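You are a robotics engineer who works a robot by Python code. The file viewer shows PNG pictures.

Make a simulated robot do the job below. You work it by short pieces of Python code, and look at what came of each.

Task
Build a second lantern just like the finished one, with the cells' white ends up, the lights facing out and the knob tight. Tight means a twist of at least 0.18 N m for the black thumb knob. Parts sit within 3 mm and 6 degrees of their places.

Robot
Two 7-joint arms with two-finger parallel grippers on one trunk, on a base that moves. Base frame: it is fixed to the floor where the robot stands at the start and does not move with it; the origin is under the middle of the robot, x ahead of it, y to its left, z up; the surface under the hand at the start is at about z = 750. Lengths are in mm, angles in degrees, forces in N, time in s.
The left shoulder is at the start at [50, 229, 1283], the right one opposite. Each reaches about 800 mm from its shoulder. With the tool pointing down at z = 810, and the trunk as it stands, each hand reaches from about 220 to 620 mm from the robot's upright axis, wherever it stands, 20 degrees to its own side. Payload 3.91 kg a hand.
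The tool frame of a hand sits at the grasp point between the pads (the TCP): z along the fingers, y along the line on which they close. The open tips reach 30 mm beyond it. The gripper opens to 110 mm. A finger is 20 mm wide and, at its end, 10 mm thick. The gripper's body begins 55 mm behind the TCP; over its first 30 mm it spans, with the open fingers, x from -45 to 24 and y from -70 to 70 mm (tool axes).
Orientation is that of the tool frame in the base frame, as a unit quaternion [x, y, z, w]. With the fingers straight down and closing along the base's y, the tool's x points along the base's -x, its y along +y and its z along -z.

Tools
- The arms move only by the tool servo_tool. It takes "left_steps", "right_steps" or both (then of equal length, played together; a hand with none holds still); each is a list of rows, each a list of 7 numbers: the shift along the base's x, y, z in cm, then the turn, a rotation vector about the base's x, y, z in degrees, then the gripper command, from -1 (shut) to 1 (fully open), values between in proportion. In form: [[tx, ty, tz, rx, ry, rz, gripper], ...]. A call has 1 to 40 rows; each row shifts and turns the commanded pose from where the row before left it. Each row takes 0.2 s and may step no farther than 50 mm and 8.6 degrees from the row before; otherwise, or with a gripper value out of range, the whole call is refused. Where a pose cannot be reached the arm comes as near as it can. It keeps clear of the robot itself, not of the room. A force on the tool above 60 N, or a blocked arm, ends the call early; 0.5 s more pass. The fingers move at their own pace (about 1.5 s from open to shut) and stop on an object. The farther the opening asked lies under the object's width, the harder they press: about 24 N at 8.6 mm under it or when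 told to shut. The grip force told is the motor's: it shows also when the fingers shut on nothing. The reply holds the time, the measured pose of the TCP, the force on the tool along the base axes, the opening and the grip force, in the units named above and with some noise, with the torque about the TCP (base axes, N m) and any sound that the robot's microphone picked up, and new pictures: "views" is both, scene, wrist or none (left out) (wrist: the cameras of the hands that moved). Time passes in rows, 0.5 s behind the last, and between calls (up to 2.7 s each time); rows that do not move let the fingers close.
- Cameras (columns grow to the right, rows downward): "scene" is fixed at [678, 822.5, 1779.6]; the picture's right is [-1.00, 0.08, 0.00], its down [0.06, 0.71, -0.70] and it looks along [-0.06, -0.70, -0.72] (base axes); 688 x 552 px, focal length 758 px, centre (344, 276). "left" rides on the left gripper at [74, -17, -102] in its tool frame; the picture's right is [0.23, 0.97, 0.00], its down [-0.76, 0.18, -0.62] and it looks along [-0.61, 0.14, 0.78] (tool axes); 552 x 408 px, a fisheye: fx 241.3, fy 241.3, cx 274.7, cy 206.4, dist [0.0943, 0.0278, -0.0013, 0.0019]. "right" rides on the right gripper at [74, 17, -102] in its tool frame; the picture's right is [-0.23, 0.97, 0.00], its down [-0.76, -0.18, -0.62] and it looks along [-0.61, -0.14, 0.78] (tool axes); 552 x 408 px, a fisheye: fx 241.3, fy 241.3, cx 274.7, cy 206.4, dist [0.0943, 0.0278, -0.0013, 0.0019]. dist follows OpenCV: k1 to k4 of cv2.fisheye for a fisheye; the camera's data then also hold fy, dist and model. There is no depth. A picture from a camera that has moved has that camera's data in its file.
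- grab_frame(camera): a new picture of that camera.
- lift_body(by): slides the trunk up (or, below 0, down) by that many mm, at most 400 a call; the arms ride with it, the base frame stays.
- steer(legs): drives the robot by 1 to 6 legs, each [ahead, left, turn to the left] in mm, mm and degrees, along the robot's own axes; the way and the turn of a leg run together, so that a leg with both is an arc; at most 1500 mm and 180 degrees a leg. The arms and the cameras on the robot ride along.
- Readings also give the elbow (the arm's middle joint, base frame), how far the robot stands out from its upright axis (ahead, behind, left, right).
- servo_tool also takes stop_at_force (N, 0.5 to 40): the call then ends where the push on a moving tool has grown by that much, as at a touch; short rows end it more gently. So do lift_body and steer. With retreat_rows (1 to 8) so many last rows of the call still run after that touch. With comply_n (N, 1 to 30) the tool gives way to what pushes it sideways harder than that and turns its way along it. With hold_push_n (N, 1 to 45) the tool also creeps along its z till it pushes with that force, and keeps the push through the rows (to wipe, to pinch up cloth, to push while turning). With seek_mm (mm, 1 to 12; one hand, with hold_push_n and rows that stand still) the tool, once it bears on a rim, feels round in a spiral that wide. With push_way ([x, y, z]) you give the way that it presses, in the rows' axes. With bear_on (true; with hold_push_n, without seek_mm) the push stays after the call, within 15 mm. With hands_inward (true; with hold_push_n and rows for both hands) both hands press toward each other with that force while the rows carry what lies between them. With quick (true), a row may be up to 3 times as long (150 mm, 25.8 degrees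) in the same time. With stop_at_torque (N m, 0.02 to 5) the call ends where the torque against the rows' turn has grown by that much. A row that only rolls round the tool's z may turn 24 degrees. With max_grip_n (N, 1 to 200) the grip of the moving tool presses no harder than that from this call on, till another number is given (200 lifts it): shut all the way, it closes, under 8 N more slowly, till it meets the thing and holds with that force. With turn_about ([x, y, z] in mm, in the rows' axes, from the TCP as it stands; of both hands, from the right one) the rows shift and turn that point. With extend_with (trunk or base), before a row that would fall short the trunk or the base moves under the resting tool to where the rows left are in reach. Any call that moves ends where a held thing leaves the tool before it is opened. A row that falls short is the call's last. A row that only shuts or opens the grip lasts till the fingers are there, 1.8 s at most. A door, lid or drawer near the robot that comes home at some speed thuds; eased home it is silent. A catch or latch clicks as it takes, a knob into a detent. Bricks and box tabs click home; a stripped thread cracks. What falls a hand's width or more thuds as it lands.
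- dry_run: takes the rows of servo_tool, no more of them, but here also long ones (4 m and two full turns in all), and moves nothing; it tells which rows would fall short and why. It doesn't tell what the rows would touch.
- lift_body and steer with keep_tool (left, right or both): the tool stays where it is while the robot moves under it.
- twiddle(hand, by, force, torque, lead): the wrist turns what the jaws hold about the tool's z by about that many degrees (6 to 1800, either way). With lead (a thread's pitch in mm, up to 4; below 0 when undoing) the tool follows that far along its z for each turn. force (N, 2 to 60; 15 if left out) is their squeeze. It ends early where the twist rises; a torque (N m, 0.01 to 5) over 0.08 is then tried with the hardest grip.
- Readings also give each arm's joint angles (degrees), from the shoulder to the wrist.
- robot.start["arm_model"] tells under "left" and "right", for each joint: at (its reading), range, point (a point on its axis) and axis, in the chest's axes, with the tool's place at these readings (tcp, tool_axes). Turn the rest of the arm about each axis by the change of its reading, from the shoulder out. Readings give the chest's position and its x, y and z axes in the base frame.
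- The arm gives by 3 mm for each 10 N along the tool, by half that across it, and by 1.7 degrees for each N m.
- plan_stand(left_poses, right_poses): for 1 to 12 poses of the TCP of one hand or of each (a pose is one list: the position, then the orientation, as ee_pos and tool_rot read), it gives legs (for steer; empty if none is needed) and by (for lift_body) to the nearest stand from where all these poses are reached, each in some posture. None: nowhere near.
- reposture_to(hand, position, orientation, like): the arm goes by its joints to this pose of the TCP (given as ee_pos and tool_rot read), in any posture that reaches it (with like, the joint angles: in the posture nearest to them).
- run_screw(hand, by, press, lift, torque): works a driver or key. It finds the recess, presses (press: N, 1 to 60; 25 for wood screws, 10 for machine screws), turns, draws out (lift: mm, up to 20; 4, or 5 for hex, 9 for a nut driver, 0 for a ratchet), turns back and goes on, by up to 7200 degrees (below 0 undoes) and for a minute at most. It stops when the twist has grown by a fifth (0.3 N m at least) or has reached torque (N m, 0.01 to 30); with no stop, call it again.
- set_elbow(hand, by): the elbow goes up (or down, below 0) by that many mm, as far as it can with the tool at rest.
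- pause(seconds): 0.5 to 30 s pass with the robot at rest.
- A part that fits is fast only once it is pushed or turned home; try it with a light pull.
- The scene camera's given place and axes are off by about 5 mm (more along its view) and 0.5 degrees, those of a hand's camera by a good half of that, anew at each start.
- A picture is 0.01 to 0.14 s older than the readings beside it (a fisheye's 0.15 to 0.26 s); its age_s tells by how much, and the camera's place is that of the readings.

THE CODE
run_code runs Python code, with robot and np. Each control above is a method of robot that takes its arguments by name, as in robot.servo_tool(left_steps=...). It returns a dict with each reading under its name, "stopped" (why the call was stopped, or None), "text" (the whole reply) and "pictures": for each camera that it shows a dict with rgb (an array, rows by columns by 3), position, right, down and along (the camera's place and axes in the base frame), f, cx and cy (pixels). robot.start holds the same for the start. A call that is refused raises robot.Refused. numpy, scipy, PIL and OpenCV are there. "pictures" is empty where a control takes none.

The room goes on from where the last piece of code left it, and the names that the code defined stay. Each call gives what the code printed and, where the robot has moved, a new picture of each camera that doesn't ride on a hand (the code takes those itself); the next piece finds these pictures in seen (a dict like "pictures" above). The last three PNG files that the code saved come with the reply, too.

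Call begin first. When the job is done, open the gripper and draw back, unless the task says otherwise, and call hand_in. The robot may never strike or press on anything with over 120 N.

Request:
begin()

```text
The code runs in /workdir/runs/start0.
time_s: 0.0
left_ee_pos: [462.9, 135.2, 1064.9]
left_tool_rot: [0.0, 1.0, 0.0, 0.0]
left_ft_force: [-0.3, -0.1, -0.4]
left_moment: [-0.01, 0.0, 0.05]
left_grip_width: 110.1
left_grasp_force: 0.1
left_joint angles: [68.4, 33.1, -67.0, 99.7, -106.3, 103.2, -119.0]
left_elbow: [303.3, 381.3, 1192.6]
right_ee_pos: [461.1, -211.9, 974.6]
right_tool_rot: [-0.001, 1.0, 0.001, 0.0]
right_ft_force: [-0.5, -0.4, 0.7]
right_moment: [0.01, -0.03, 0.02]
right_grip_width: 110.0
right_grasp_force: 0.1
right_joint angles: [33.0, 25.4, -28.8, 98.8, 39.5, -114.6, 33.0]
right_elbow: [218.4, -352.7, 1053.4]
trunk travel left (down, up): [-503.0, 0.0]
robot x, y, heading: [1.4, -2.1, -0.1]
stands out: [509.0, 295.0, 452.0, 424.0]
chest position: [0.4, -1.1, 1284.4]
chest axes: [[1.0, 0.0, 0.0], [0.0, 1.0, 0.0], [0.0, 0.0, 1.0]]
at 0 s; pictures: scene
```

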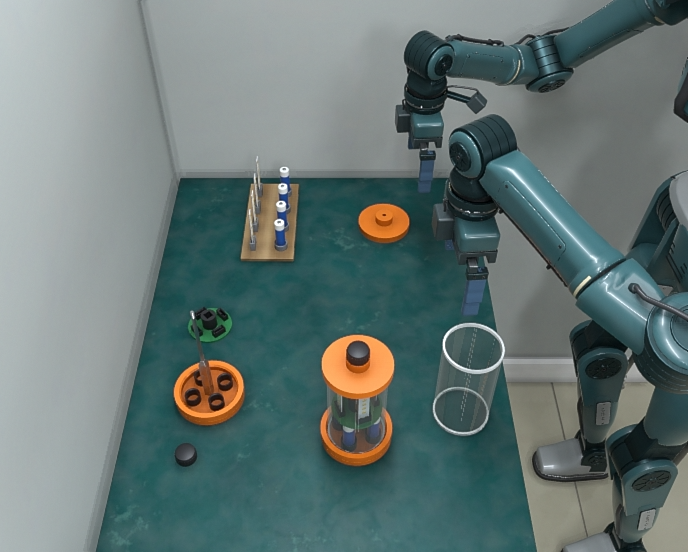

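```python
import numpy as np, cv2, json
from PIL import Image
print(robot.start.keys())
for k,v in robot.start.items():
    if k not in('pictures',): print(k, v)
p=robot.start['pictures']['scene']
print({k:v for k,v in p.items() if k!='rgb'})
im=Image.fromarray(p['rgb']); 
im.crop((150,130,550,500)).resize((1600,1480),Image.LANCZOS).save('s0.png')
for c in('left','right'):
    r=robot.grab_frame(camera=c)
    q=r['pictures'][c]
    print({k:v for k,v in q.items() if k!='rgb'})
    Image.fromarray(q['rgb']).resize((1104,816),Image.LANCZOS).save(c+'.png')
```

```text
dict_keys(['stopped', 'text', 'time_s', 'left_ee_pos', 'left_tool_rot', 'left_ft_force', 'left_moment', 'left_grip_width', 'left_grasp_force', 'left_joint angles', 'left_elbow', 'right_ee_pos', 'right_tool_rot', 'right_ft_force', 'right_moment', 'right_grip_width', 'right_grasp_force', 'right_joint angles', 'right_elbow', 'trunk travel left (down, up)', 'robot x, y, heading', 'stands out', 'chest position', 'chest axes', 'pictures', 'arm_model'])
stopped None
text time_s: 0.0
left_ee_pos: [462.9, 135.2, 1064.9]
left_tool_rot: [0.0, 1.0, 0.0, 0.0]
left_ft_force: [-0.3, -0.1, -0.4]
left_moment: [-0.01, 0.0, 0.05]
left_grip_width: 110.1
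left_grasp_force: 0.1
left_joint angles: [68.4, 33.1, -67.0, 99.7, -106.3, 103.2, -119.0]
left_elbow: [303.3, 381.3, 1192.6]
right_ee_pos: [461.1, -211.9, 974.6]
right_tool_rot: [-0.001, 1.0, 0.001, 0.0]
right_ft_force: [-0.5, -0.4, 0.7]
right_moment: [0.01, -0.03, 0.02]
right_grip_width: 110.0
right_grasp_force: 0.1
right_joint angles: [33.0, 25.4, -28.8, 98.8, 39.5, -114.6, 33.0]
right_elbow: [218.4, -352.7, 1053.4]
trunk travel left (down, up): [-503.0, 0.0]
robot x, y, heading: [1.4, -2.1, -0.1]
stands out: [509.0, 295.0, 452.0, 424.0]
chest position: [0.4, -1.1, 1284.4]
chest axes: [[1.0, 0.0, 0.0], [0.0, 1.0, 0.0], [0.0, 0.0, 1.0]]
time_s 0.0
left_ee_pos [462.9, 135.2, 1064.9]
left_tool_rot [0.0, 1.0, 0.0, 0.0]
left_ft_force [-0.3, -0.1, -0.4]
left_moment [-0.01, 0.0, 0.05]
left_grip_width 110.1
left_grasp_force 0.1
left_joint angles [68.4, 33.1, -67.0, 99.7, -106.3, 103.2, -119.0]
left_elbow [303.3, 381.3, 1192.6]
right_ee_pos [461.1, -211.9, 974.6]
right_tool_rot [-0.001, 1.0, 0.001, 0.0]
right_ft_force [-0.5, -0.4, 0.7]
right_moment [0.01, -0.03, 0.02]
right_grip_width 110.0
right_grasp_force 0.1
right_joint angles [33.0, 25.4, -28.8, 98.8, 39.5, -114.6, 33.0]
right_elbow [218.4, -352.7, 1053.4]
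trunk travel left (down, up) [-503.0, 0.0]
robot x, y, heading [1.4, -2.1, -0.1]
stands out [509.0, 295.0, 452.0, 424.0]
chest position [0.4, -1.1, 1284.4]
chest axes [[1.0, 0.0, 0.0], [0.0, 1.0, 0.0], [0.0, 0.0, 1.0]]
arm_model {'left': {'at': [68.44, 33.08, -66.98, 99.65, -106.31, 103.19, -118.97], 'range': [[-66.0, 170.0], [-23.0, 147.0], [-147.0, 147.0], [2.0, 144.0], [-164.0, 164.0], [-115.0, 115.0], [-172.0, 172.0]], 'point': [[50.0, 164.6, 0.0], [50.0, 229.0, 0.0], [122.5, 279.8, -28.6], [303.8, 382.8, -91.9], [366.5, 309.2, -75.4], [462.7, 135.4, -28.9], [462.7, 135.4, -83.9]], 'axis': [[0.0, -1.0, 0.0], [0.3674, 0.0, 0.9301], [-0.7793, -0.5458, 0.3079], [-0.1397, -0.3277, -0.9344], [-0.4716, 0.8518, -0.2282], [0.8749, 0.4843, 0.0], [0.0, 0.0, 1.0]], 'slides': [False, False, False, False, False, False, False], 'tcp': [462.7, 135.4, -218.9], 'tool_axes': [[-1.0, 0.0, 0.0], [0.0, 1.0, 0.0], [0.0, 0.0, -1.0]]}, 'right': {'at': [33.0, 25.44, -28.78, 98.79, 39.46, -114.58, 33.01], 'range': [[-66.0, 170.0], [-23.0, 147.0], [-147.0, 147.0], [2.0, 144.0], [-164.0, 164.0], [-115.0, 115.0], [-172.0, 172.0]], 'point': [[50.0, -164.6, 0.0], [50.0, -229.0, 0.0], [95.7, -268.9, -70.4], [219.4, -353.5, -228.7], [304.9, -313.1, -202.8], [460.5, -212.0, -117.9], [460.5, -212.0, -172.9]], 'axis': [[0.0, -1.0, 0.0], [-0.8387, 0.0, -0.5446], [0.4918, -0.4296, -0.7574], [0.1988, -0.7915, 0.578], [0.7626, 0.4953, 0.416], [0.5447, -0.8386, 0.0001], [0.0001, 0.0, -1.0]], 'slides': [False, False, False, False, False, False, False], 'tcp': [460.5, -212.0, -307.9], 'tool_axes': [[-1.0, 0.0001, -0.0001], [0.0001, 1.0, 0.0], [0.0001, 0.0, -1.0]]}}
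{'position': array([ 678. ,  822.5, 1779.6]), 'right': array([-0.9965,  0.0841,  0.    ]), 'down': array([ 0.0602,  0.7134, -0.6982]), 'along': array([-0.0587, -0.6957, -0.7159]), 'f': 758.3, 'cx': 344.0, 'cy': 276.0, 'age_s': 0.065}
{'position': array([ 389.2,  118.5, 1166.1]), 'right': array([-2.282e-01,  9.736e-01, -3.000e-04]), 'down': array([0.761 , 0.1785, 0.6236]), 'along': array([ 0.6072,  0.1421, -0.7816]), 'f': 241.3, 'cx': 274.7, 'cy': 206.4, 'fy': 241.3, 'dist': array([ 0.0943,  0.0278, -0.0013,  0.0019]), 'model': 'fisheye', 'age_s': 0.242}
{'position': array([ 387.2, -195.4, 1077.7]), 'right': array([2.279e-01, 9.737e-01, 6.000e-04]), 'down': array([ 0.7612, -0.1785,  0.6234]), 'along': array([ 0.6071, -0.1417, -0.7819]), 'f': 241.3, 'cx': 274.7, 'cy': 206.4, 'fy': 241.3, 'dist': array([ 0.0943,  0.0278, -0.0013,  0.0019]), 'model': 'fisheye', 'age_s': 0.181}
at 0 s; pictures: s0.png, left.png, right.png
```

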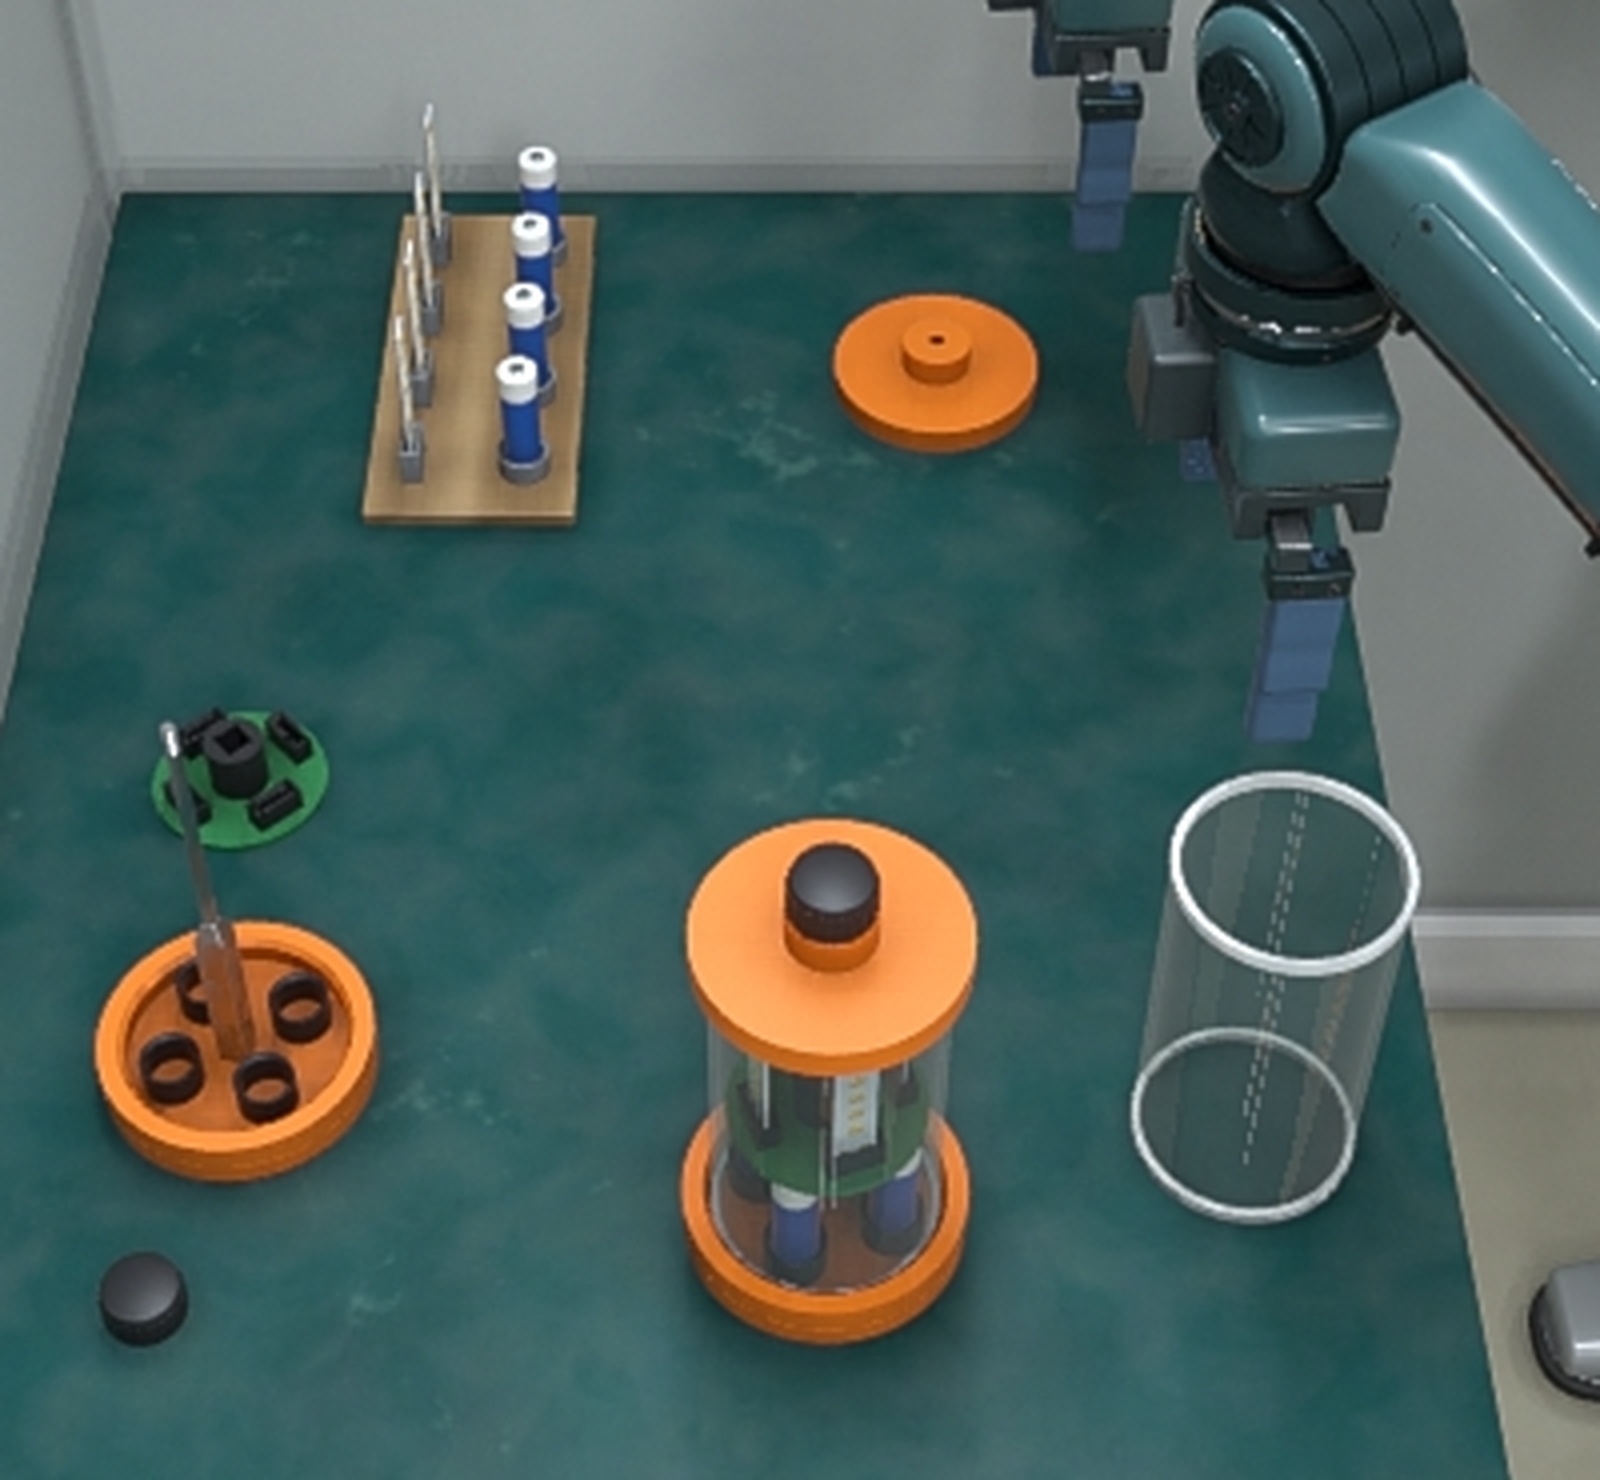

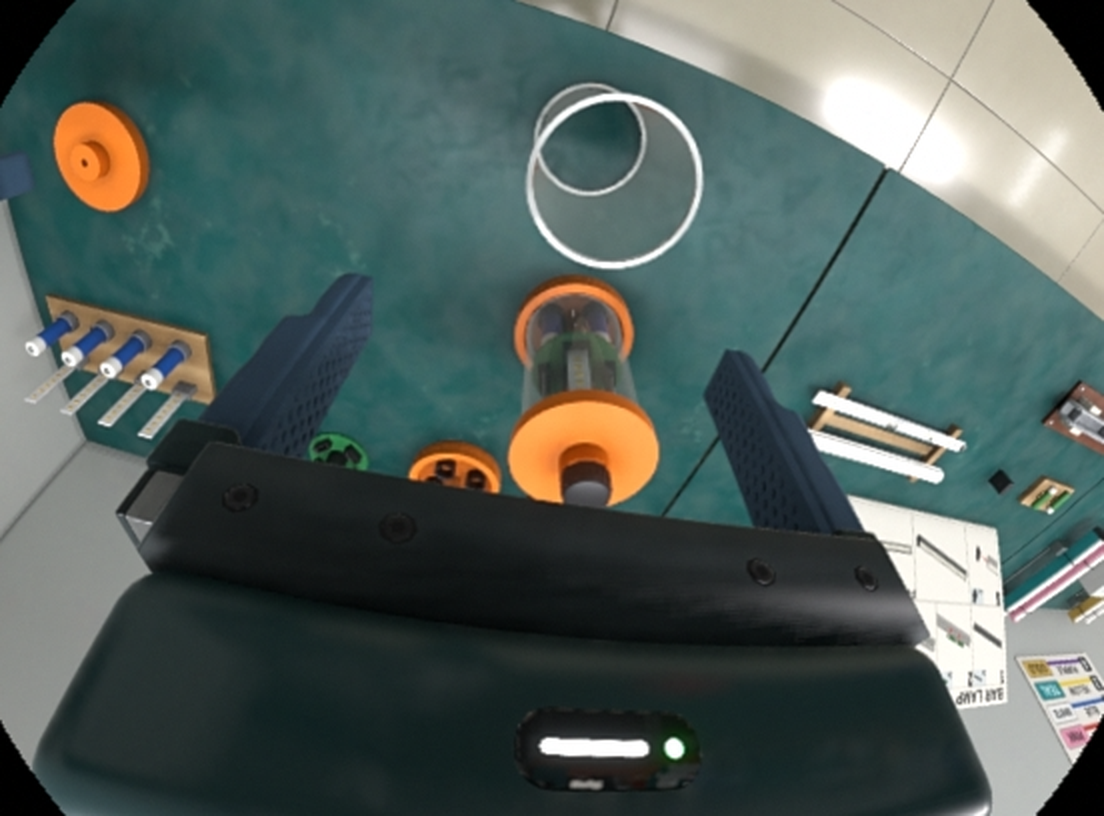

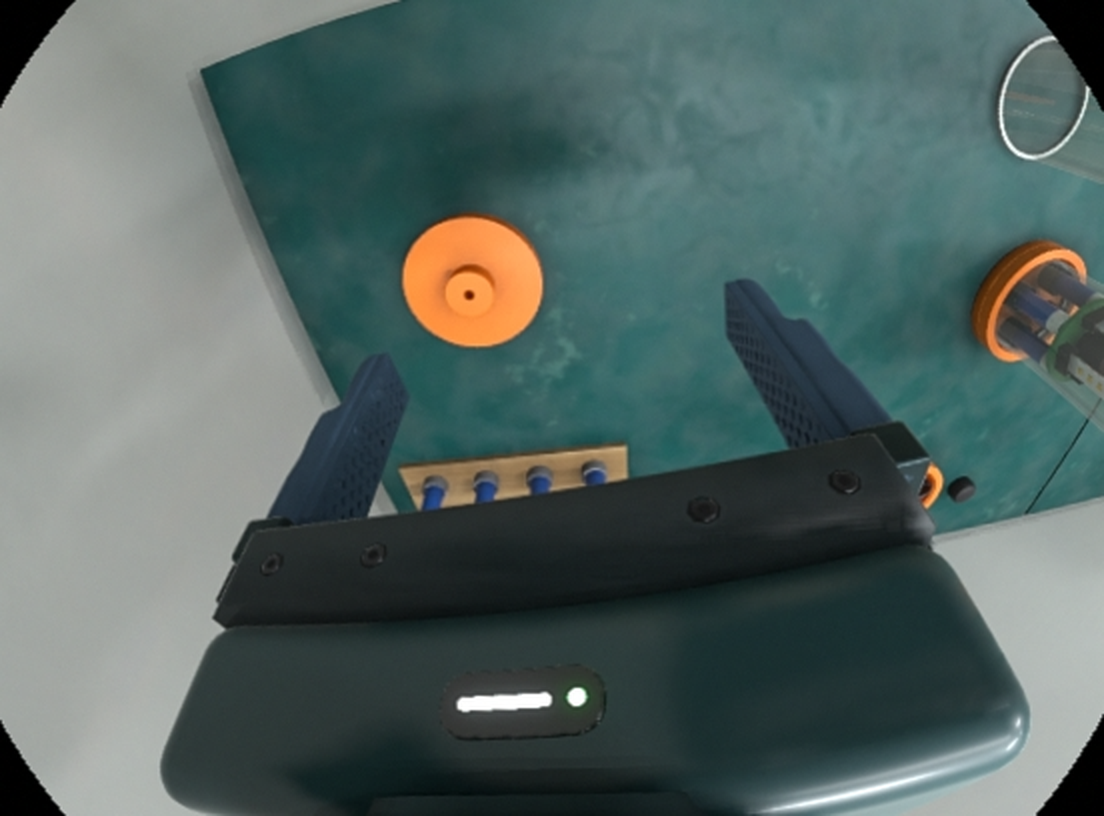

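```python
from scipy.spatial.transform import Rotation as Rot
from scipy.optimize import least_squares
import pickle, time
np.set_printoptions(precision=2, suppress=True, linewidth=150)
def camR(p): return np.array([p['right'],p['down'],p['along']],float)
def ray(p,u,v):
    x=(u-p['cx'])/p['f']; y=(v-p['cy'])/p.get('fy',p['f'])
    if p.get('model')=='fisheye':
        k=p['dist']; td=np.hypot(x,y); t=td
        for _ in range(20):
            f=t*(1+k[0]*t**2+k[1]*t**4+k[2]*t**6+k[3]*t**8)-td
            df=1+3*k[0]*t**2+5*k[1]*t**4+7*k[2]*t**6+9*k[3]*t**8
            t-=f/df
        d=np.array([np.sin(t)*x/max(td,1e-9),np.sin(t)*y/max(td,1e-9),np.cos(t)])
    else: d=np.array([x,y,1.])
    d=camR(p).T@d
    return d/np.linalg.norm(d)
def proj(p,P):
    P=np.asarray(P,float); c=(P-p['position'])@camR(p).T
    if p.get('model')=='fisheye':
        k=p['dist']; r=np.hypot(c[...,0],c[...,1]); t=np.arctan2(r,c[...,2])
        td=t*(1+k[0]*t**2+k[1]*t**4+k[2]*t**6+k[3]*t**8)
        s=td/np.maximum(r,1e-9)
        return np.stack([p['cx']+p['f']*c[...,0]*s,p['cy']+p['f']*c[...,1]*s],-1)
    return np.stack([p['cx']+p['f']*c[...,0]/c[...,2],p['cy']+p['f']*c[...,1]/c[...,2]],-1)
def onz(p,u,v,z):
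    d=ray(p,u,v); return p['position']+d*(z-p['position'][2])/d[2]
def tri(obs):
    A=np.zeros((3,3)); b=np.zeros(3)
    for p,u,v in obs:
        d=ray(p,u,v); M=np.eye(3)-np.outer(d,d); A+=M; b+=M@p['position']
    X=np.linalg.solve(A,b)
    return X,[np.round(proj(p,X)-[u,v],1) for p,u,v in obs]
S0=robot.start['pictures']['scene']
L0=robot.grab_frame(camera='left')['pictures']['left']
R0=robot.grab_frame(camera='right')['pictures']['right']
def sc(u,v): return (150+u/4-0.375,130+v/4-0.375)
for n,(u,v,z) in dict(base=(238,1040,775),basefoot=(238,1070,750),knob=(143,1290,770),hub=(240,780,752),lid=(937,362,762),globe=(1243,1125,752),fin=(826,1190,775),c1=(525,465,765),c4=(545,245,765),s1=(411,470,760),s4=(442,250,760),corner=(122,193,750),edge1=(1410,900,750),edge2=(1505,1470,750),wall=(0,720,750)).items():
    print(n,onz(S0,*sc(u,v),z))
print('lid hole',tri([(S0,*sc(937,340)),(L0,42,81),(R0,234.5,147.5)]))
print('globe top',tri([(S0,*sc(1295,873)),(L0,307,90)]))
print('globe bot',tri([(S0,*sc(1243,1125)),(L0,295,69)]))
print('fin knob',tri([(S0,*sc(833,880)),(L0,293,244)]))
print('cell1 top',tri([(S0,*sc(517,370)),(L0,75,191)]))
print('cell4 top',tri([(S0,*sc(537,158)),(L0,16,174.5)]))
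print('strip1 top',tri([(S0,*sc(399,318)),(L0,73,218)]))
```

```text
base [834.18  83.29 775.  ]
basefoot [837.47  79.99 750.  ]
knob [866.26 192.87 770.  ]
hub [842.47 -75.66 752.  ]
lid [ 501.06 -316.69  762.  ]
globe [432.23 142.51 752.  ]
fin [604.41 173.74 775.  ]
c1 [ 710.23 -255.32  765.  ]
c4 [ 695.39 -422.4   765.  ]
s1 [ 765.88 -261.76  760.  ]
s4 [ 749.62 -428.96  760.  ]
corner [ 923.01 -504.41  750.  ]
edge1 [338.08  33.36 750.  ]
edge2 [364.3  299.02 750.  ]
wall [ 952.89 -122.68  750.  ]
lid hole (array([ 503.25, -275.8 ,  797.65]), [array([2.1, 5.7]), array([-5.5,  1.4]), array([-0.7,  2.4])])
globe top (array([432.33, 157.49, 929.81]), [array([2.6, 0.9]), array([-2.6,  3.1])])
globe bot (array([432.85, 157.51, 771.66]), [array([2.8, 0.9]), array([-1.8,  2.4])])
fin knob (array([600.11, 184.85, 970.71]), [array([3.8, 4. ]), array([-4.7,  4.1])])
cell1 top (array([ 708.66, -229.64,  833.89]), [array([1. , 6.2]), array([-5.5,  2.3])])
cell4 top (array([ 697.3 , -390.49,  831.33]), [array([-0.3,  6.2]), array([-5.9,  1.4])])
strip1 top (array([ 761.05, -235.61,  861.32]), [array([0.8, 7.5]), array([-6.3,  2.8])])
at 0 s; pictures: none, as the robot has not moved
```

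```python
ST={'r':robot.start}
G={'left':1.0,'right':1.0}
DOWN=Rot.from_quat([0,1,0,0])
def ori(yaw=0,tilt=0,roll=0):
    # tilt>0: fingers point forward (away from camera side)
    return Rot.from_euler('z',yaw,degrees=True)*Rot.from_euler('y',-tilt,degrees=True)*Rot.from_euler('x',roll,degrees=True)*DOWN
def upd(r):
    if 'left_ee_pos' in r: ST['r']=r
    return r
def pos(h): return np.array(ST['r'][h+'_ee_pos'],float)
def rot(h): return Rot.from_quat(ST['r'][h+'_tool_rot'])
def g_of(w): return float(np.clip(w/55.-1,-1,1))
def show(h,r=None):
    r=r or ST['r']
    e=(Rot.from_quat(r[h+'_tool_rot'])*DOWN.inv()).as_euler('ZYX',degrees=True)*[1,-1,1]
    print(h,'t',r['time_s'],'pos',r[h+'_ee_pos'],'ytr',e,'F',r[h+'_ft_force'],'M',r[h+'_moment'],'w',r[h+'_grip_width'],'gf',r[h+'_grasp_force'],'elb',r[h+'_elbow'],'q',r[h+'_joint angles'],'stop',r['stopped'])
def rows_to(p0,R0_,p1,R1,g,step=25,astep=6,ease=True):
    d=np.asarray(p1,float)-p0; rv=(R1*R0_.inv()).as_rotvec(degrees=True)
    n=int(max(1,np.ceil(np.linalg.norm(d)/step),np.ceil(np.linalg.norm(rv)/astep)))
    w=np.ones(n)
    if ease and n>=2: w=np.r_[0.5,np.ones(n-1),0.5]
    w=w/w.sum()
    return [list(map(float,np.r_[d*k/10,rv*k,g])) for k in w]
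def servo(h,rows,**kw):
    r=None
    for i in range(0,len(rows),40):
        r=upd(robot.servo_tool(**{h+'_steps':rows[i:i+40]},**kw))
        if r['stopped']: break
    return r
def move(h,p=None,R=None,w=None,step=25,astep=6,quiet=False,hold=0,**kw):
    if w is not None: G[h]=g_of(w)
    p=pos(h) if p is None else np.asarray(p,float); R=rot(h) if R is None else R
    rows=rows_to(pos(h),rot(h),p,R,G[h],step,astep)+[[0,0,0,0,0,0,G[h]]]*hold
    r=servo(h,rows,**kw)
    err=np.linalg.norm(pos(h)-p); ae=np.degrees((rot(h)*R.inv()).magnitude())
    if not quiet or r['stopped'] or err>3 or ae>1.5:
        show(h); print('   err',pos(h)-p,round(ae,2))
    return r
def dry(h,pts):
    rows=[];p0=pos(h);R_=rot(h)
    for p,R in pts:
        rows.append(list(map(float,np.r_[(np.asarray(p)-p0)/10,(R*R_.inv()).as_rotvec(degrees=True),G[h]])));p0=np.asarray(p,float);R_=R
    return robot.dry_run(**{h+'_steps':rows})['text']
def P7(p,R): return [float(x) for x in np.r_[p,R.as_quat()]]
for nm,p in dict(base=(836,88,830),hub=(843,-65,790),knob=(867,205,785),hi=(836,88,1120)).items():
    for h in('left','right'):
        print(nm,h,robot.plan_stand(**{h+'_poses':[P7(p,ori())]})['text'])
print(dry('right',[((700,-230,830),ori())]))
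r=robot.grab_frame(camera='right'); print(r.keys()); print(r['text'])
```

```text
base left legs: [[150.0, 0.0, 0.0], [0.0, 0.0, -90.0]]
by: -200.0
base right legs: [[150.0, 0.0, 0.0], [0.0, 0.0, 90.0]]
by: -200.0
hub left legs: [[150.0, 0.0, 0.0], [0.0, 0.0, -90.0]]
by: -200.0
hub right legs: [[150.0, 0.0, 0.0], [0.0, 0.0, 90.0]]
by: -200.0
knob left legs: [[150.0, 150.0, 0.0], [0.0, 0.0, -90.0]]
by: -300.0
knob right legs: [[150.0, 150.0, 0.0], [0.0, 0.0, 90.0]]
by: -300.0
hi left legs: [[75.0, 75.0, 0.0], [0.0, 0.0, -60.0]]
by: 0.0
hi right legs: [[75.0, 150.0, 0.0], [0.0, 0.0, 60.0]]
by: 0.0
right hand would fall short: row 1 (row 1: the arm is stretched; short by 91.0 mm and 0.0 degrees; no clear posture reaches the last pose from here; it does with the base 100.0 mm ahead and 0.0 to the left and the trunk moved by -150.0; with extend_with the robot looks for a place from which the rows are in reach)
dict_keys(['stopped', 'text', 'taken', 'pictures'])
taken
at 0 s; pictures: scene
```

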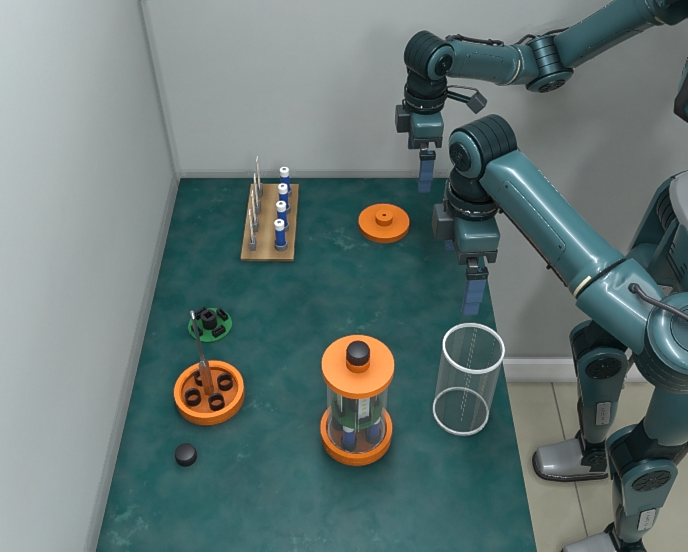

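```python
V={}
def snap(h,name,settle=0.6,save=False,sc_=2):
    r=upd(robot.pause(seconds=settle))
    p=robot.grab_frame(camera=h)['pictures'][h]
    p=dict(p); p['h']=h; p['tp']=pos(h); p['tq']=np.array(r[h+'_tool_rot']); p['w']=r[h+'_grip_width']
    V[name]=p
    if save: Image.fromarray(p['rgb']).resize((int(552*sc_),int(408*sc_)),Image.LANCZOS).save(name+'.png')
    return p
def sheet(names,fn,cols=3,s=1.0):
    ims=[cv2.resize(V[n]['rgb'],None,fx=s,fy=s,interpolation=cv2.INTER_CUBIC) for n in names]
    for im,n in zip(ims,names): cv2.putText(im,n,(5,20),0,0.7,(255,255,0),2)
    while len(ims)%cols: ims.append(np.zeros_like(ims[0]))
    Image.fromarray(np.vstack([np.hstack(ims[i:i+cols]) for i in range(0,len(ims),cols)])).save(fn)
pts=[((510,-270,870),ori(0)),((500,-260,870),ori(45)),((500,-250,880),ori(90)),((520,-270,870),ori(-45)),((500,-270,880),ori(-85)),((520,-240,880),ori(0,25)),((470,-250,900),ori(0,-15))]
print(dry('right',pts))
```

```text
every row is in reach
at 0 s; pictures: scene
```

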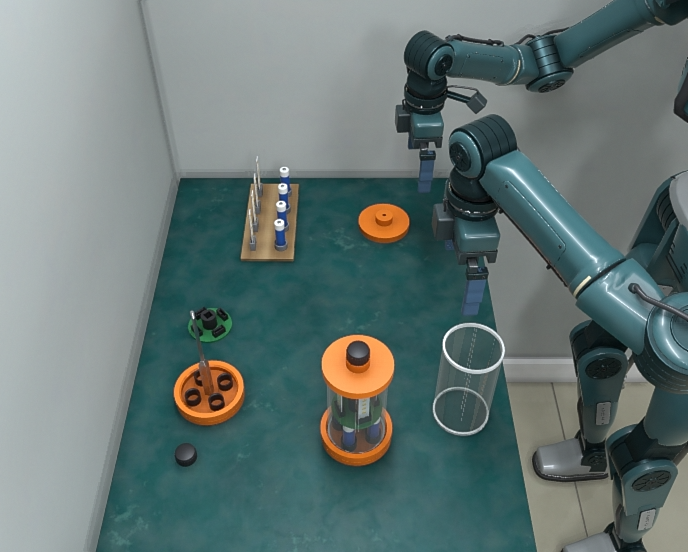

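```python
t0=time.time()
for i,(p,R) in enumerate(pts[:3]):
    move('right',p,R); snap('right',f'ra{i}')
sheet([f'ra{i}' for i in range(3)],'a.png',cols=2,s=1.5)
print(time.time()-t0)
for i in range(3):
    p=V[f'ra{i}']; R=Rot.from_quat(p['tq']); print(R.inv().apply(p['position']-p['tp']), p['age_s'])
```

```text
right t 1.9 pos [470.0, -218.3, 949.4] ytr [ 0.12 -0.23  0.34] F [-0.3, 0.2, -0.1] M [-0.03, 0.02, 0.02] w 110.0 gf 0.1 elb [220.4, -356.9, 1054.3] q [32.8, 25.8, -30.2, 93.9, 39.2, -109.7, 30.7] stop stopped in row 4 (right hand): the arm was blocked (forearm on something outside); the commanded pose is now the measured one
   err [-40.   51.7  79.4] 0.43
right t 4.6 pos [478.6, -216.0, 930.6] ytr [12.97 -0.1   1.16] F [0.0, 0.1, -0.3] M [-0.02, 0.03, 0.01] w 110.0 gf 0.1 elb [219.5, -358.9, 1055.6] q [33.1, 26.5, -32.6, 90.1, 40.3, -104.7, 17.4] stop stopped in row 5 (right hand): the arm was blocked (forearm on something outside); the commanded pose is now the measured one
   err [-21.4  44.   60.6] 32.05
right t 7.7 pos [484.7, -217.3, 916.7] ytr [40.12  0.63  1.72] F [-0.6, -0.1, -0.1] M [-0.01, 0.03, -0.02] w 110.0 gf 0.1 elb [220.0, -354.1, 1054.6] q [33.2, 25.9, -32.8, 86.5, 40.0, -102.2, -11.6] stop stopped in row 7 (right hand): the arm was blocked; the commanded pose is now the measured one
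   err [-15.3  32.7  36.7] 49.9
7.547663450241089
[  73.09   17.37 -103.36] 0.159
[  74.11   15.6  -102.54] 0.183
[  74.19   15.09 -102.74] 0.18
at 8 s; hardest press of base, trunk or arm so far: 63 N; pictures: scene, a.png
```

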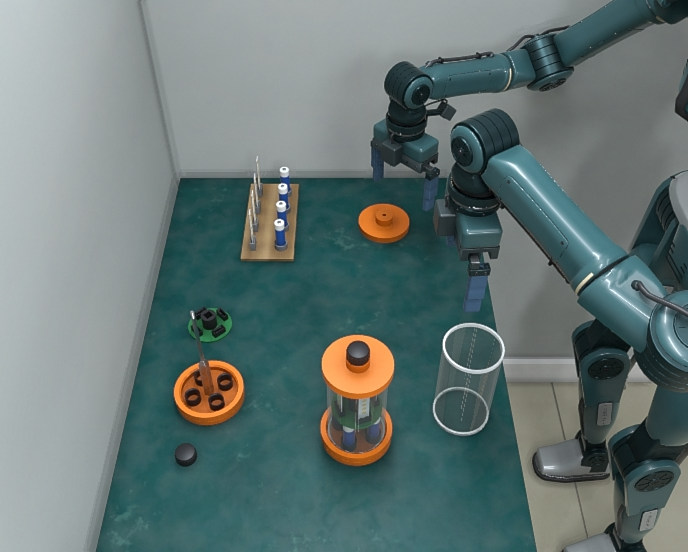

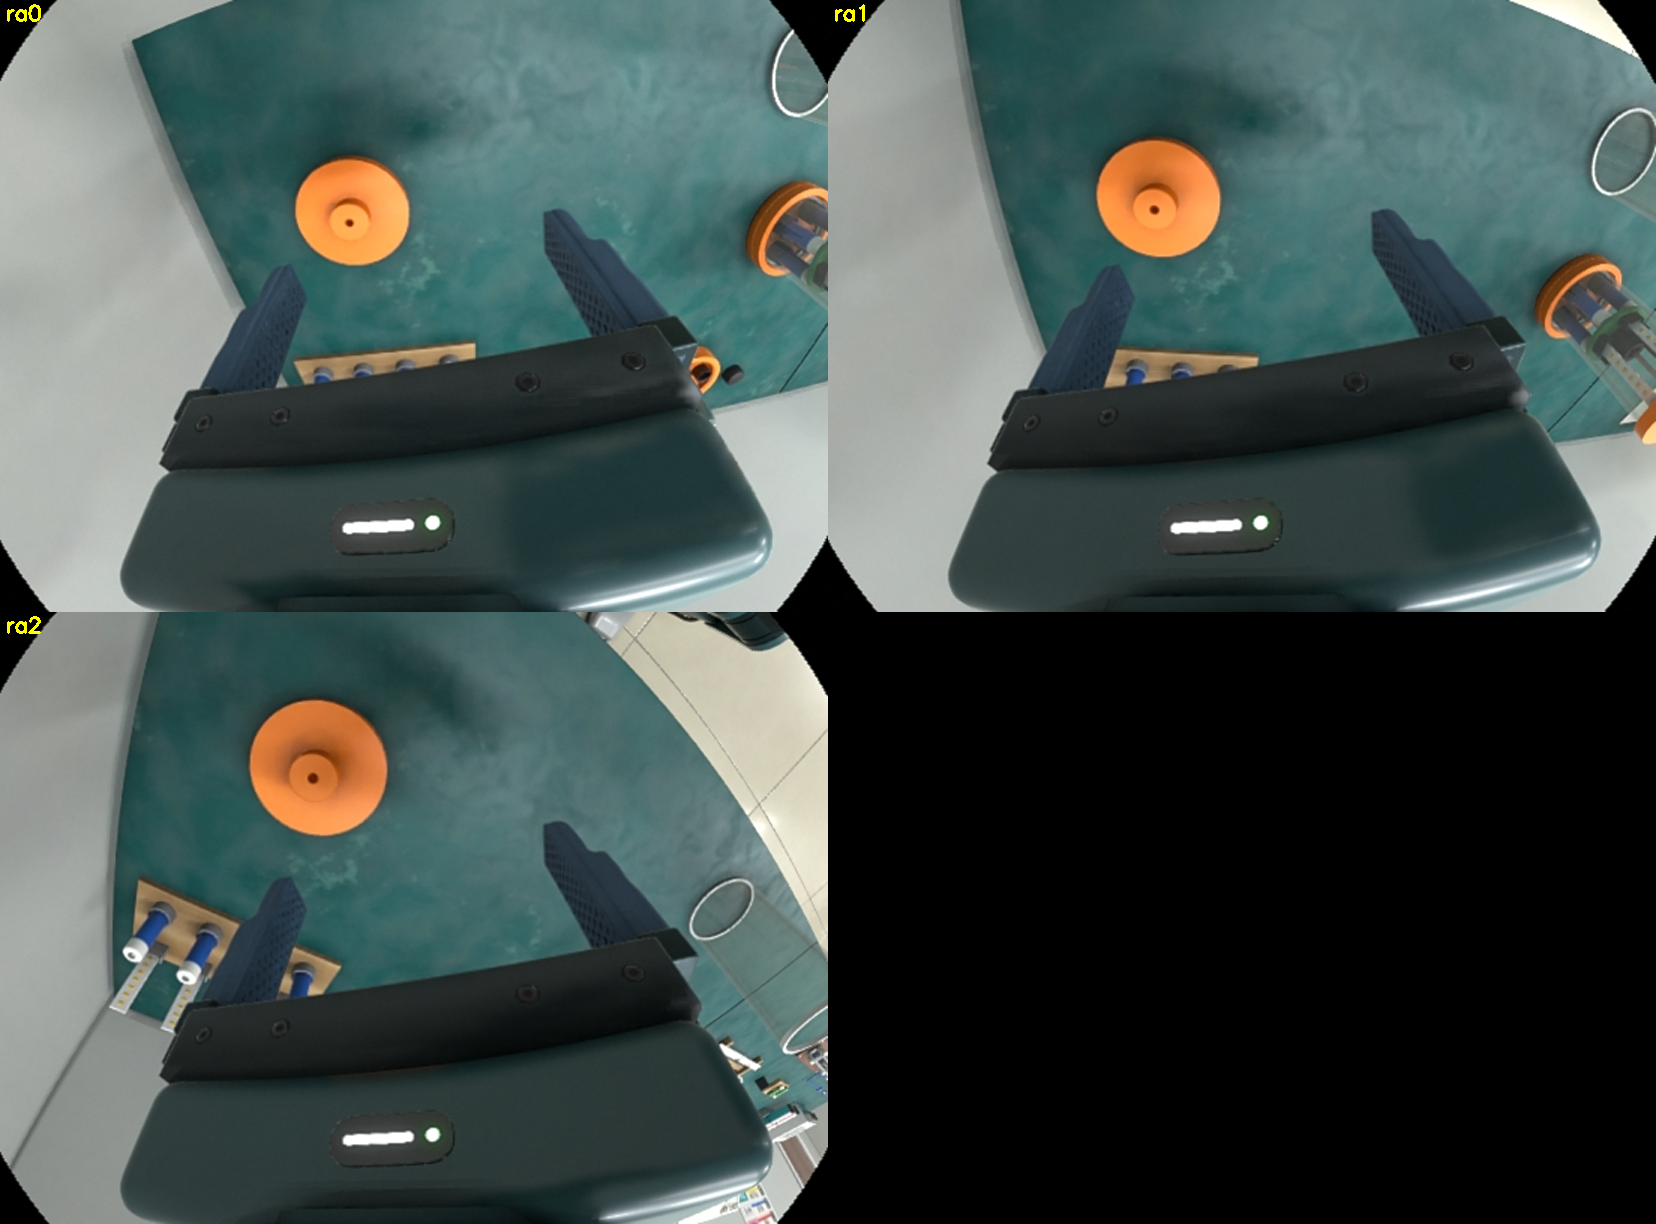

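```python
class Stop(Exception): pass
_move=move
def move(h,p=None,R=None,ok=False,**kw):
    r=_move(h,p,R,**kw)
    if r['stopped'] and not ok: raise Stop(r['stopped'])
    return r
a0,a1,a2=V['ra0'],V['ra1'],V['ra2']
print('lid hole',tri([(a0,349.5/1.5,222.5/1.5),(a1,(1154-828)/1.5,209.5/1.5),(a2,312.5/1.5,(778-612)/1.5),(R0,234.5,147.5),(L0,42,81)]))
for z in(750,):
    print('corner',onz(a0,134/1.5,41/1.5,z),onz(R0,101,35,z))
    print('wall',onz(a0,245/1.5,306/1.5,z),onz(a2,158/1.5,2,z),onz(a2,122/1.5,(850-612)/1.5,z),onz(a2,122/1.5,(995-612)/1.5,z))
    print('front',onz(a2,582/1.5,1,z),onz(a2,820/1.5,(955-612)/1.5,z),onz(L0,443,84,z),onz(L0,262,0,z))
    print('back',onz(a0,720/1.5,405/1.5,z),onz(a0,825/1.5,384/1.5,z),onz(L0,43,221,z),onz(L0,80,233,z))
print('cell4',tri([(a2,135/1.5,(953-612)/1.5),(L0,16,174.5),(S0,*sc(537,158))]))
show('left');show('right');print(ST['r']['text'])
```

```text
lid hole (array([ 505.32, -277.63,  783.55]), [array([-0.2, -0.2]), array([ 0.4, -0.3]), array([-0.4,  0.1]), array([-0. , -0.5]), array([-0.2,  0.5])])
corner [ 313.69 -409.08  750.  ] [ 313.01 -409.5   750.  ]
wall [ 583.34 -433.47  750.  ] [ 448.63 -421.07  750.  ] [ 647.82 -429.84  750.  ] [ 886.2  -442.43  750.  ]
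front [ 328.12 -167.91  750.  ] [386.54 465.4  750.  ] [371.66 422.89 750.  ] [342.39  88.43 750.  ]
back [961.04 224.25 750.  ] [1001.45  504.37  750.  ] [ 923.65 -463.13  750.  ] [ 937.69 -333.45  750.  ]
cell4 (array([ 693.49, -381.58,  830.72]), [array([-8.2,  5.3]), array([-3.4,  0.4]), array([1.8, 9.1])])
left t 8.2 pos [463.4, 138.3, 1074.5] ytr [ 0.11 -0.    0.  ] F [-1.1, 0.9, 0.2] M [-0.02, -0.03, -0.01] w 110.1 gf 0.1 elb [303.9, 386.6, 1197.6] q [69.1, 33.0, -66.6, 99.8, -105.6, 103.9, -118.7] stop None
right t 8.2 pos [484.9, -216.9, 916.6] ytr [40.13  0.48  1.65] F [0.6, 0.6, -0.3] M [0.0, -0.01, -0.01] w 110.0 gf 0.1 elb [220.0, -354.1, 1054.6] q [33.2, 25.9, -32.8, 86.4, 40.0, -102.2, -11.6] stop None
time_s: 8.2
left_ee_pos: [463.4, 138.3, 1074.5]
left_tool_rot: [-0.001, 1.0, 0.0, 0.0]
left_ft_force: [-1.1, 0.9, 0.2]
left_mean force: [0.17, 0.06, 0.26]
left_moment: [-0.02, -0.03, -0.01]
left_grip_width: 110.1
left_grasp_force: 0.1
left_joint angles: [69.1, 33.0, -66.6, 99.8, -105.6, 103.9, -118.7]
left_elbow: [303.9, 386.6, 1197.6]
right_ee_pos: [484.9, -216.9, 916.6]
right_tool_rot: [-0.343, 0.939, 0.015, -0.001]
right_ft_force: [0.6, 0.6, -0.3]
right_mean force: [0.28, 0.15, 0.31]
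right_moment: [0.0, -0.01, -0.01]
right_grip_width: 110.0
right_grasp_force: 0.1
right_joint angles: [33.2, 25.9, -32.8, 86.4, 40.0, -102.2, -11.6]
right_elbow: [220.0, -354.1, 1054.6]
trunk travel left (down, up): [-505.0, -2.0]
robot x, y, heading: [-0.8, 1.0, 0.0]
stands out: [540.0, 295.0, 452.0, 427.0]
chest position: [-0.9, 1.2, 1285.1]
chest axes: [[1.0, 0.0021, 0.0], [-0.0021, 1.0, 0.0], [0.0, 0.0, 1.0]]
hardest press of base, trunk or arm so far: 63 N
stops so far: 3
at 8 s; hardest press of base, trunk or arm so far: 63 N; pictures: none, as the robot has not moved
```

```python
r=upd(robot.steer(legs=[[0,150,0]]))
print(r['text'])
AM=robot.start['arm_model']
def fk(h,q,cp=None,cR=None):
    m=AM[h]; r=ST['r']
    cp=np.array(r['chest position'],float) if cp is None else np.asarray(cp,float)
    cR=np.array(r['chest axes'],float).T if cR is None else cR
    R=np.eye(3); t=np.zeros(3); pts=[]; axs=[]
    for i in range(7):
        a=np.array(m['axis'][i]);a=a/np.linalg.norm(a); p=np.array(m['point'][i])
        pts.append(R@p+t); axs.append(R@a)
        Ri=Rot.from_rotvec(a*np.radians(q[i]-m['at'][i])).as_matrix()
        t=R@(p-Ri@p)+t; R=R@Ri
    tcp=R@np.array(m['tcp'])+t; TR=R@np.array(m['tool_axes']).T
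    return cR@tcp+cp, Rot.from_matrix(cR@TR), np.array(pts)@cR.T+cp, np.array(axs)@cR.T
for h in('left','right'):
    p,R,pts_,ax=fk(h,ST['r'][h+'_joint angles']); print(p,pos(h),np.degrees((R*rot(h).inv()).magnitude()),pts_[3],ST['r'][h+'_elbow'])
```

```text
time_s: 10.4
left_ee_pos: [462.0, 289.5, 1073.8]
left_tool_rot: [-0.002, 1.0, 0.001, 0.001]
left_ft_force: [0.1, 0.0, 0.8]
left_moment: [0.0, 0.01, -0.02]
left_grip_width: 110.1
left_grasp_force: 0.1
left_joint angles: [69.1, 33.0, -66.6, 99.8, -105.6, 103.9, -118.7]
left_elbow: [303.3, 535.8, 1196.6]
right_ee_pos: [484.0, -67.0, 917.5]
right_tool_rot: [-0.344, 0.939, 0.015, -0.001]
right_ft_force: [0.3, -0.1, 0.2]
right_moment: [-0.01, -0.01, 0.0]
right_grip_width: 110.0
right_grasp_force: 0.0
right_joint angles: [33.2, 25.9, -32.8, 86.4, 40.0, -102.2, -11.6]
right_elbow: [223.1, -204.1, 1058.2]
trunk travel left (down, up): [-505.0, -2.0]
robot x, y, heading: [0.6, 150.8, 0.2]
stands out: [540.0, 295.0, 451.0, 427.0]
chest position: [-0.4, 151.4, 1286.4]
chest axes: [[1.0, 0.0038, 0.0], [-0.0038, 1.0, 0.0004], [0.0, -0.0004, 1.0]]
hardest press of base, trunk or arm so far: 63 N
stops so far: 3
[ 461.48  288.24 1074.55] [ 462.   289.5 1073.8] 0.20755365065884812 [ 303.21  535.06 1197.63] [303.3, 535.8, 1196.6]
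[484.98 -67.43 917.31] [484.  -67.  917.5] 0.09607632982491483 [ 220.28 -202.37 1058.16] [223.1, -204.1, 1058.2]
at 10 s; hardest press of base, trunk or arm so far: 63 N; pictures: scene
```

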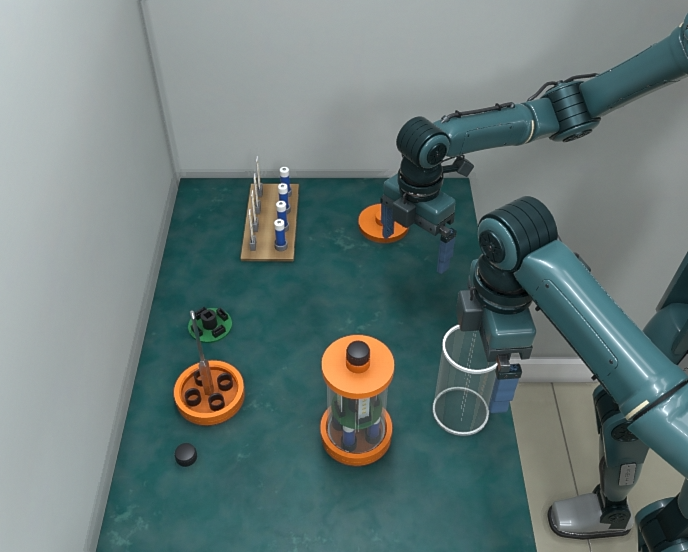

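```python
def ywall(x): return -409-0.066*(x-313)
def elb_clear(h='right'):
    e=ST['r'][h+'_elbow']; return e[1]-ywall(e[0])-55
from scipy.spatial.transform import Slerp
def gmove(h,p,R=None,seg=70,aseg=30,minclear=35,**kw):
    """move in segments, watching the elbow against the side wall"""
    p=np.asarray(p,float); R=rot(h) if R is None else R
    while True:
        p0=pos(h);R0_=rot(h); d=np.linalg.norm(p-p0); rv=(R*R0_.inv()).as_rotvec(); a=np.degrees(np.linalg.norm(rv))
        c=elb_clear(h)
        s=max(25,min(250,(c-minclear)*1.0)); 
        f=min(1,s/max(d,1e-6),(s/3.3)/max(a,1e-6))
        if f>0.9: f=1
        pi=p0+(p-p0)*f; Ri=Rot.from_rotvec(rv*f)*R0_
        move(h,pi,Ri,quiet=True,**kw)
        if np.linalg.norm(pos(h)-pi)>8: raise Stop('fell short')
        c2=elb_clear(h)
        if c2<minclear and c2<c: show(h); raise Stop('elbow near wall %.0f'%c2)
        if f==1: break
    show(h); print('   elbow clear',round(elb_clear(h)))
def avgpose(h,n=6):
    P=[];Q=[];J=[];C=[]
    for i in range(n):
        r=upd(robot.pause(seconds=0.5)); P.append(r[h+'_ee_pos']);Q.append(r[h+'_tool_rot']);J.append(r[h+'_joint angles']);C.append(r['chest position'])
    return np.array(P),Rot.from_quat(Q),np.array(J),np.array(C)
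P,Q,J,C=avgpose('right',10)
print(P.mean(0),P.std(0),np.degrees((Q*Q.mean().inv()).as_rotvec()).std(0),J.std(0),C.std(0))
print(dry('right',[((590,60,870),ori(80,30))]))
gmove('right',(560,0,900),ori(70,20))
snap('right','f0',save=True)
```

```text
[485.59 -67.02 916.69] [0.03 0.04 0.03] [0. 0. 0.] [0. 0. 0. 0. 0. 0. 0.] [0. 0. 0.]
every row is in reach
right t 17.9 pos [560.2, 0.8, 898.2] ytr [69.92 19.88 -0.12] F [-0.4, 0.4, 0.4] M [-0.02, 0.01, 0.0] w 110.0 gf 0.1 elb [254.2, -161.3, 1071.0] q [40.2, 18.6, -34.6, 67.2, 49.4, -81.3, -48.3] stop None
   elbow clear 189
at 18 s; hardest press of base, trunk or arm so far: 63 N; pictures: scene, f0.png
```

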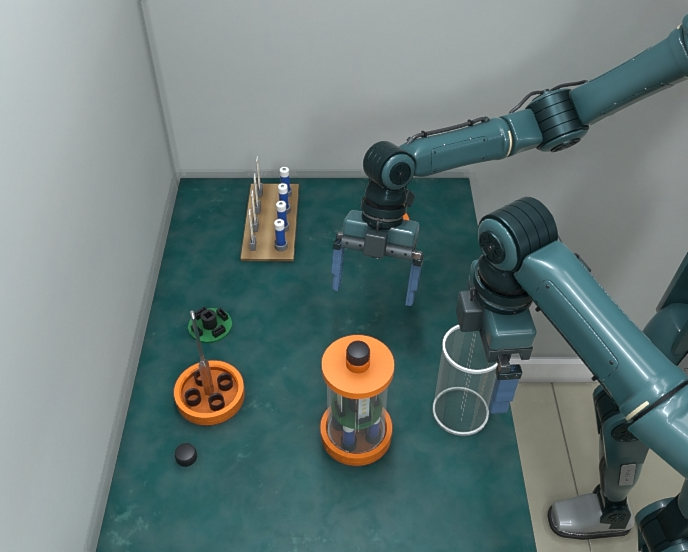

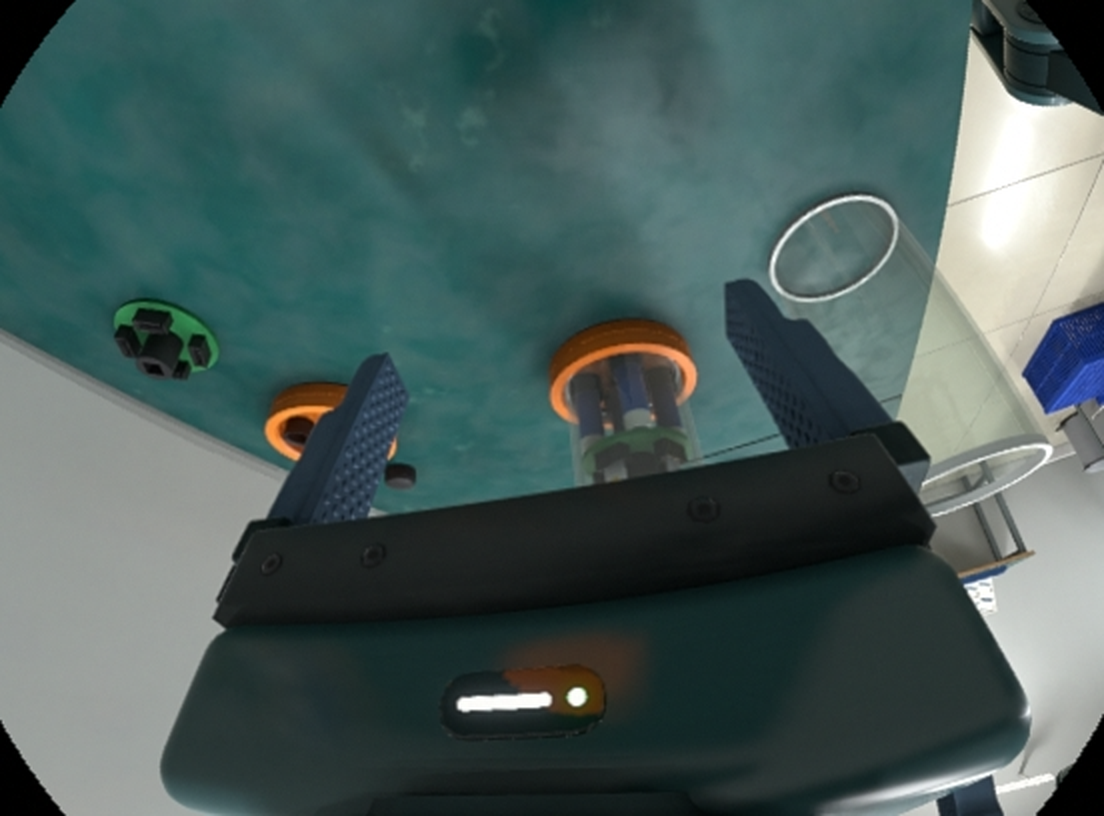

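```python
def snap(h,name,settle=0.6,save=False,sc_=2):
    r=upd(robot.pause(seconds=settle))
    p=robot.grab_frame(camera=h)['pictures'][h]
    p=dict(p); p['h']=h; p['tp']=pos(h); p['tq']=np.array(r[h+'_tool_rot']); p['w']=r[h+'_grip_width']; p['q']=r[h+'_joint angles']; p['cp']=np.array(r['chest position']); p['cR']=np.array(r['chest axes']).T
    V[name]=p
    if save: Image.fromarray(p['rgb']).resize((int(552*sc_),int(408*sc_)),Image.LANCZOS).save(name+'.png')
    return p
def crop(name,box,s=4,fn=None,gamma=1.0,flip=False):
    im=V[name]['rgb'] if isinstance(name,str) else name['rgb']
    im=(255*(im/255.)**gamma).astype(np.uint8)
    im=Image.fromarray(im).crop(box); im=im.resize((im.width*s,im.height*s),Image.BICUBIC)
    if flip: im=im.rotate(180)
    im.save(fn or 'crop.png')
print(dry('right',[((588,70,860),ori(75,45)),((588,70,900),ori(75,55))]))
gmove('right',(585,70,860),ori(72,45))
snap('right','f1',save=True)
gmove('right',(585,70,905),ori(72,55))
snap('right','f2',save=True)
```

```text
every row is in reach
right t 20.1 pos [583.4, 69.1, 860.7] ytr [71.58 45.11  0.43] F [0.0, 0.8, -0.3] M [-0.01, 0.02, 0.02] w 110.0 gf 0.0 elb [252.8, -115.7, 1053.2] q [37.8, 9.2, -25.4, 48.9, 65.6, -63.1, -72.7] stop None
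   elbow clear 234
right t 22.3 pos [584.1, 71.8, 907.2] ytr [72.38 55.39 -0.22] F [-0.2, 0.2, 0.3] M [-0.01, 0.0, -0.01] w 110.0 gf 0.0 elb [242.2, -127.0, 1046.3] q [35.2, 10.6, -20.3, 56.0, 72.6, -65.4, -75.2] stop None
   elbow clear 222
at 23 s; hardest press of base, trunk or arm so far: 63 N; pictures: scene, f1.png, f2.png
```

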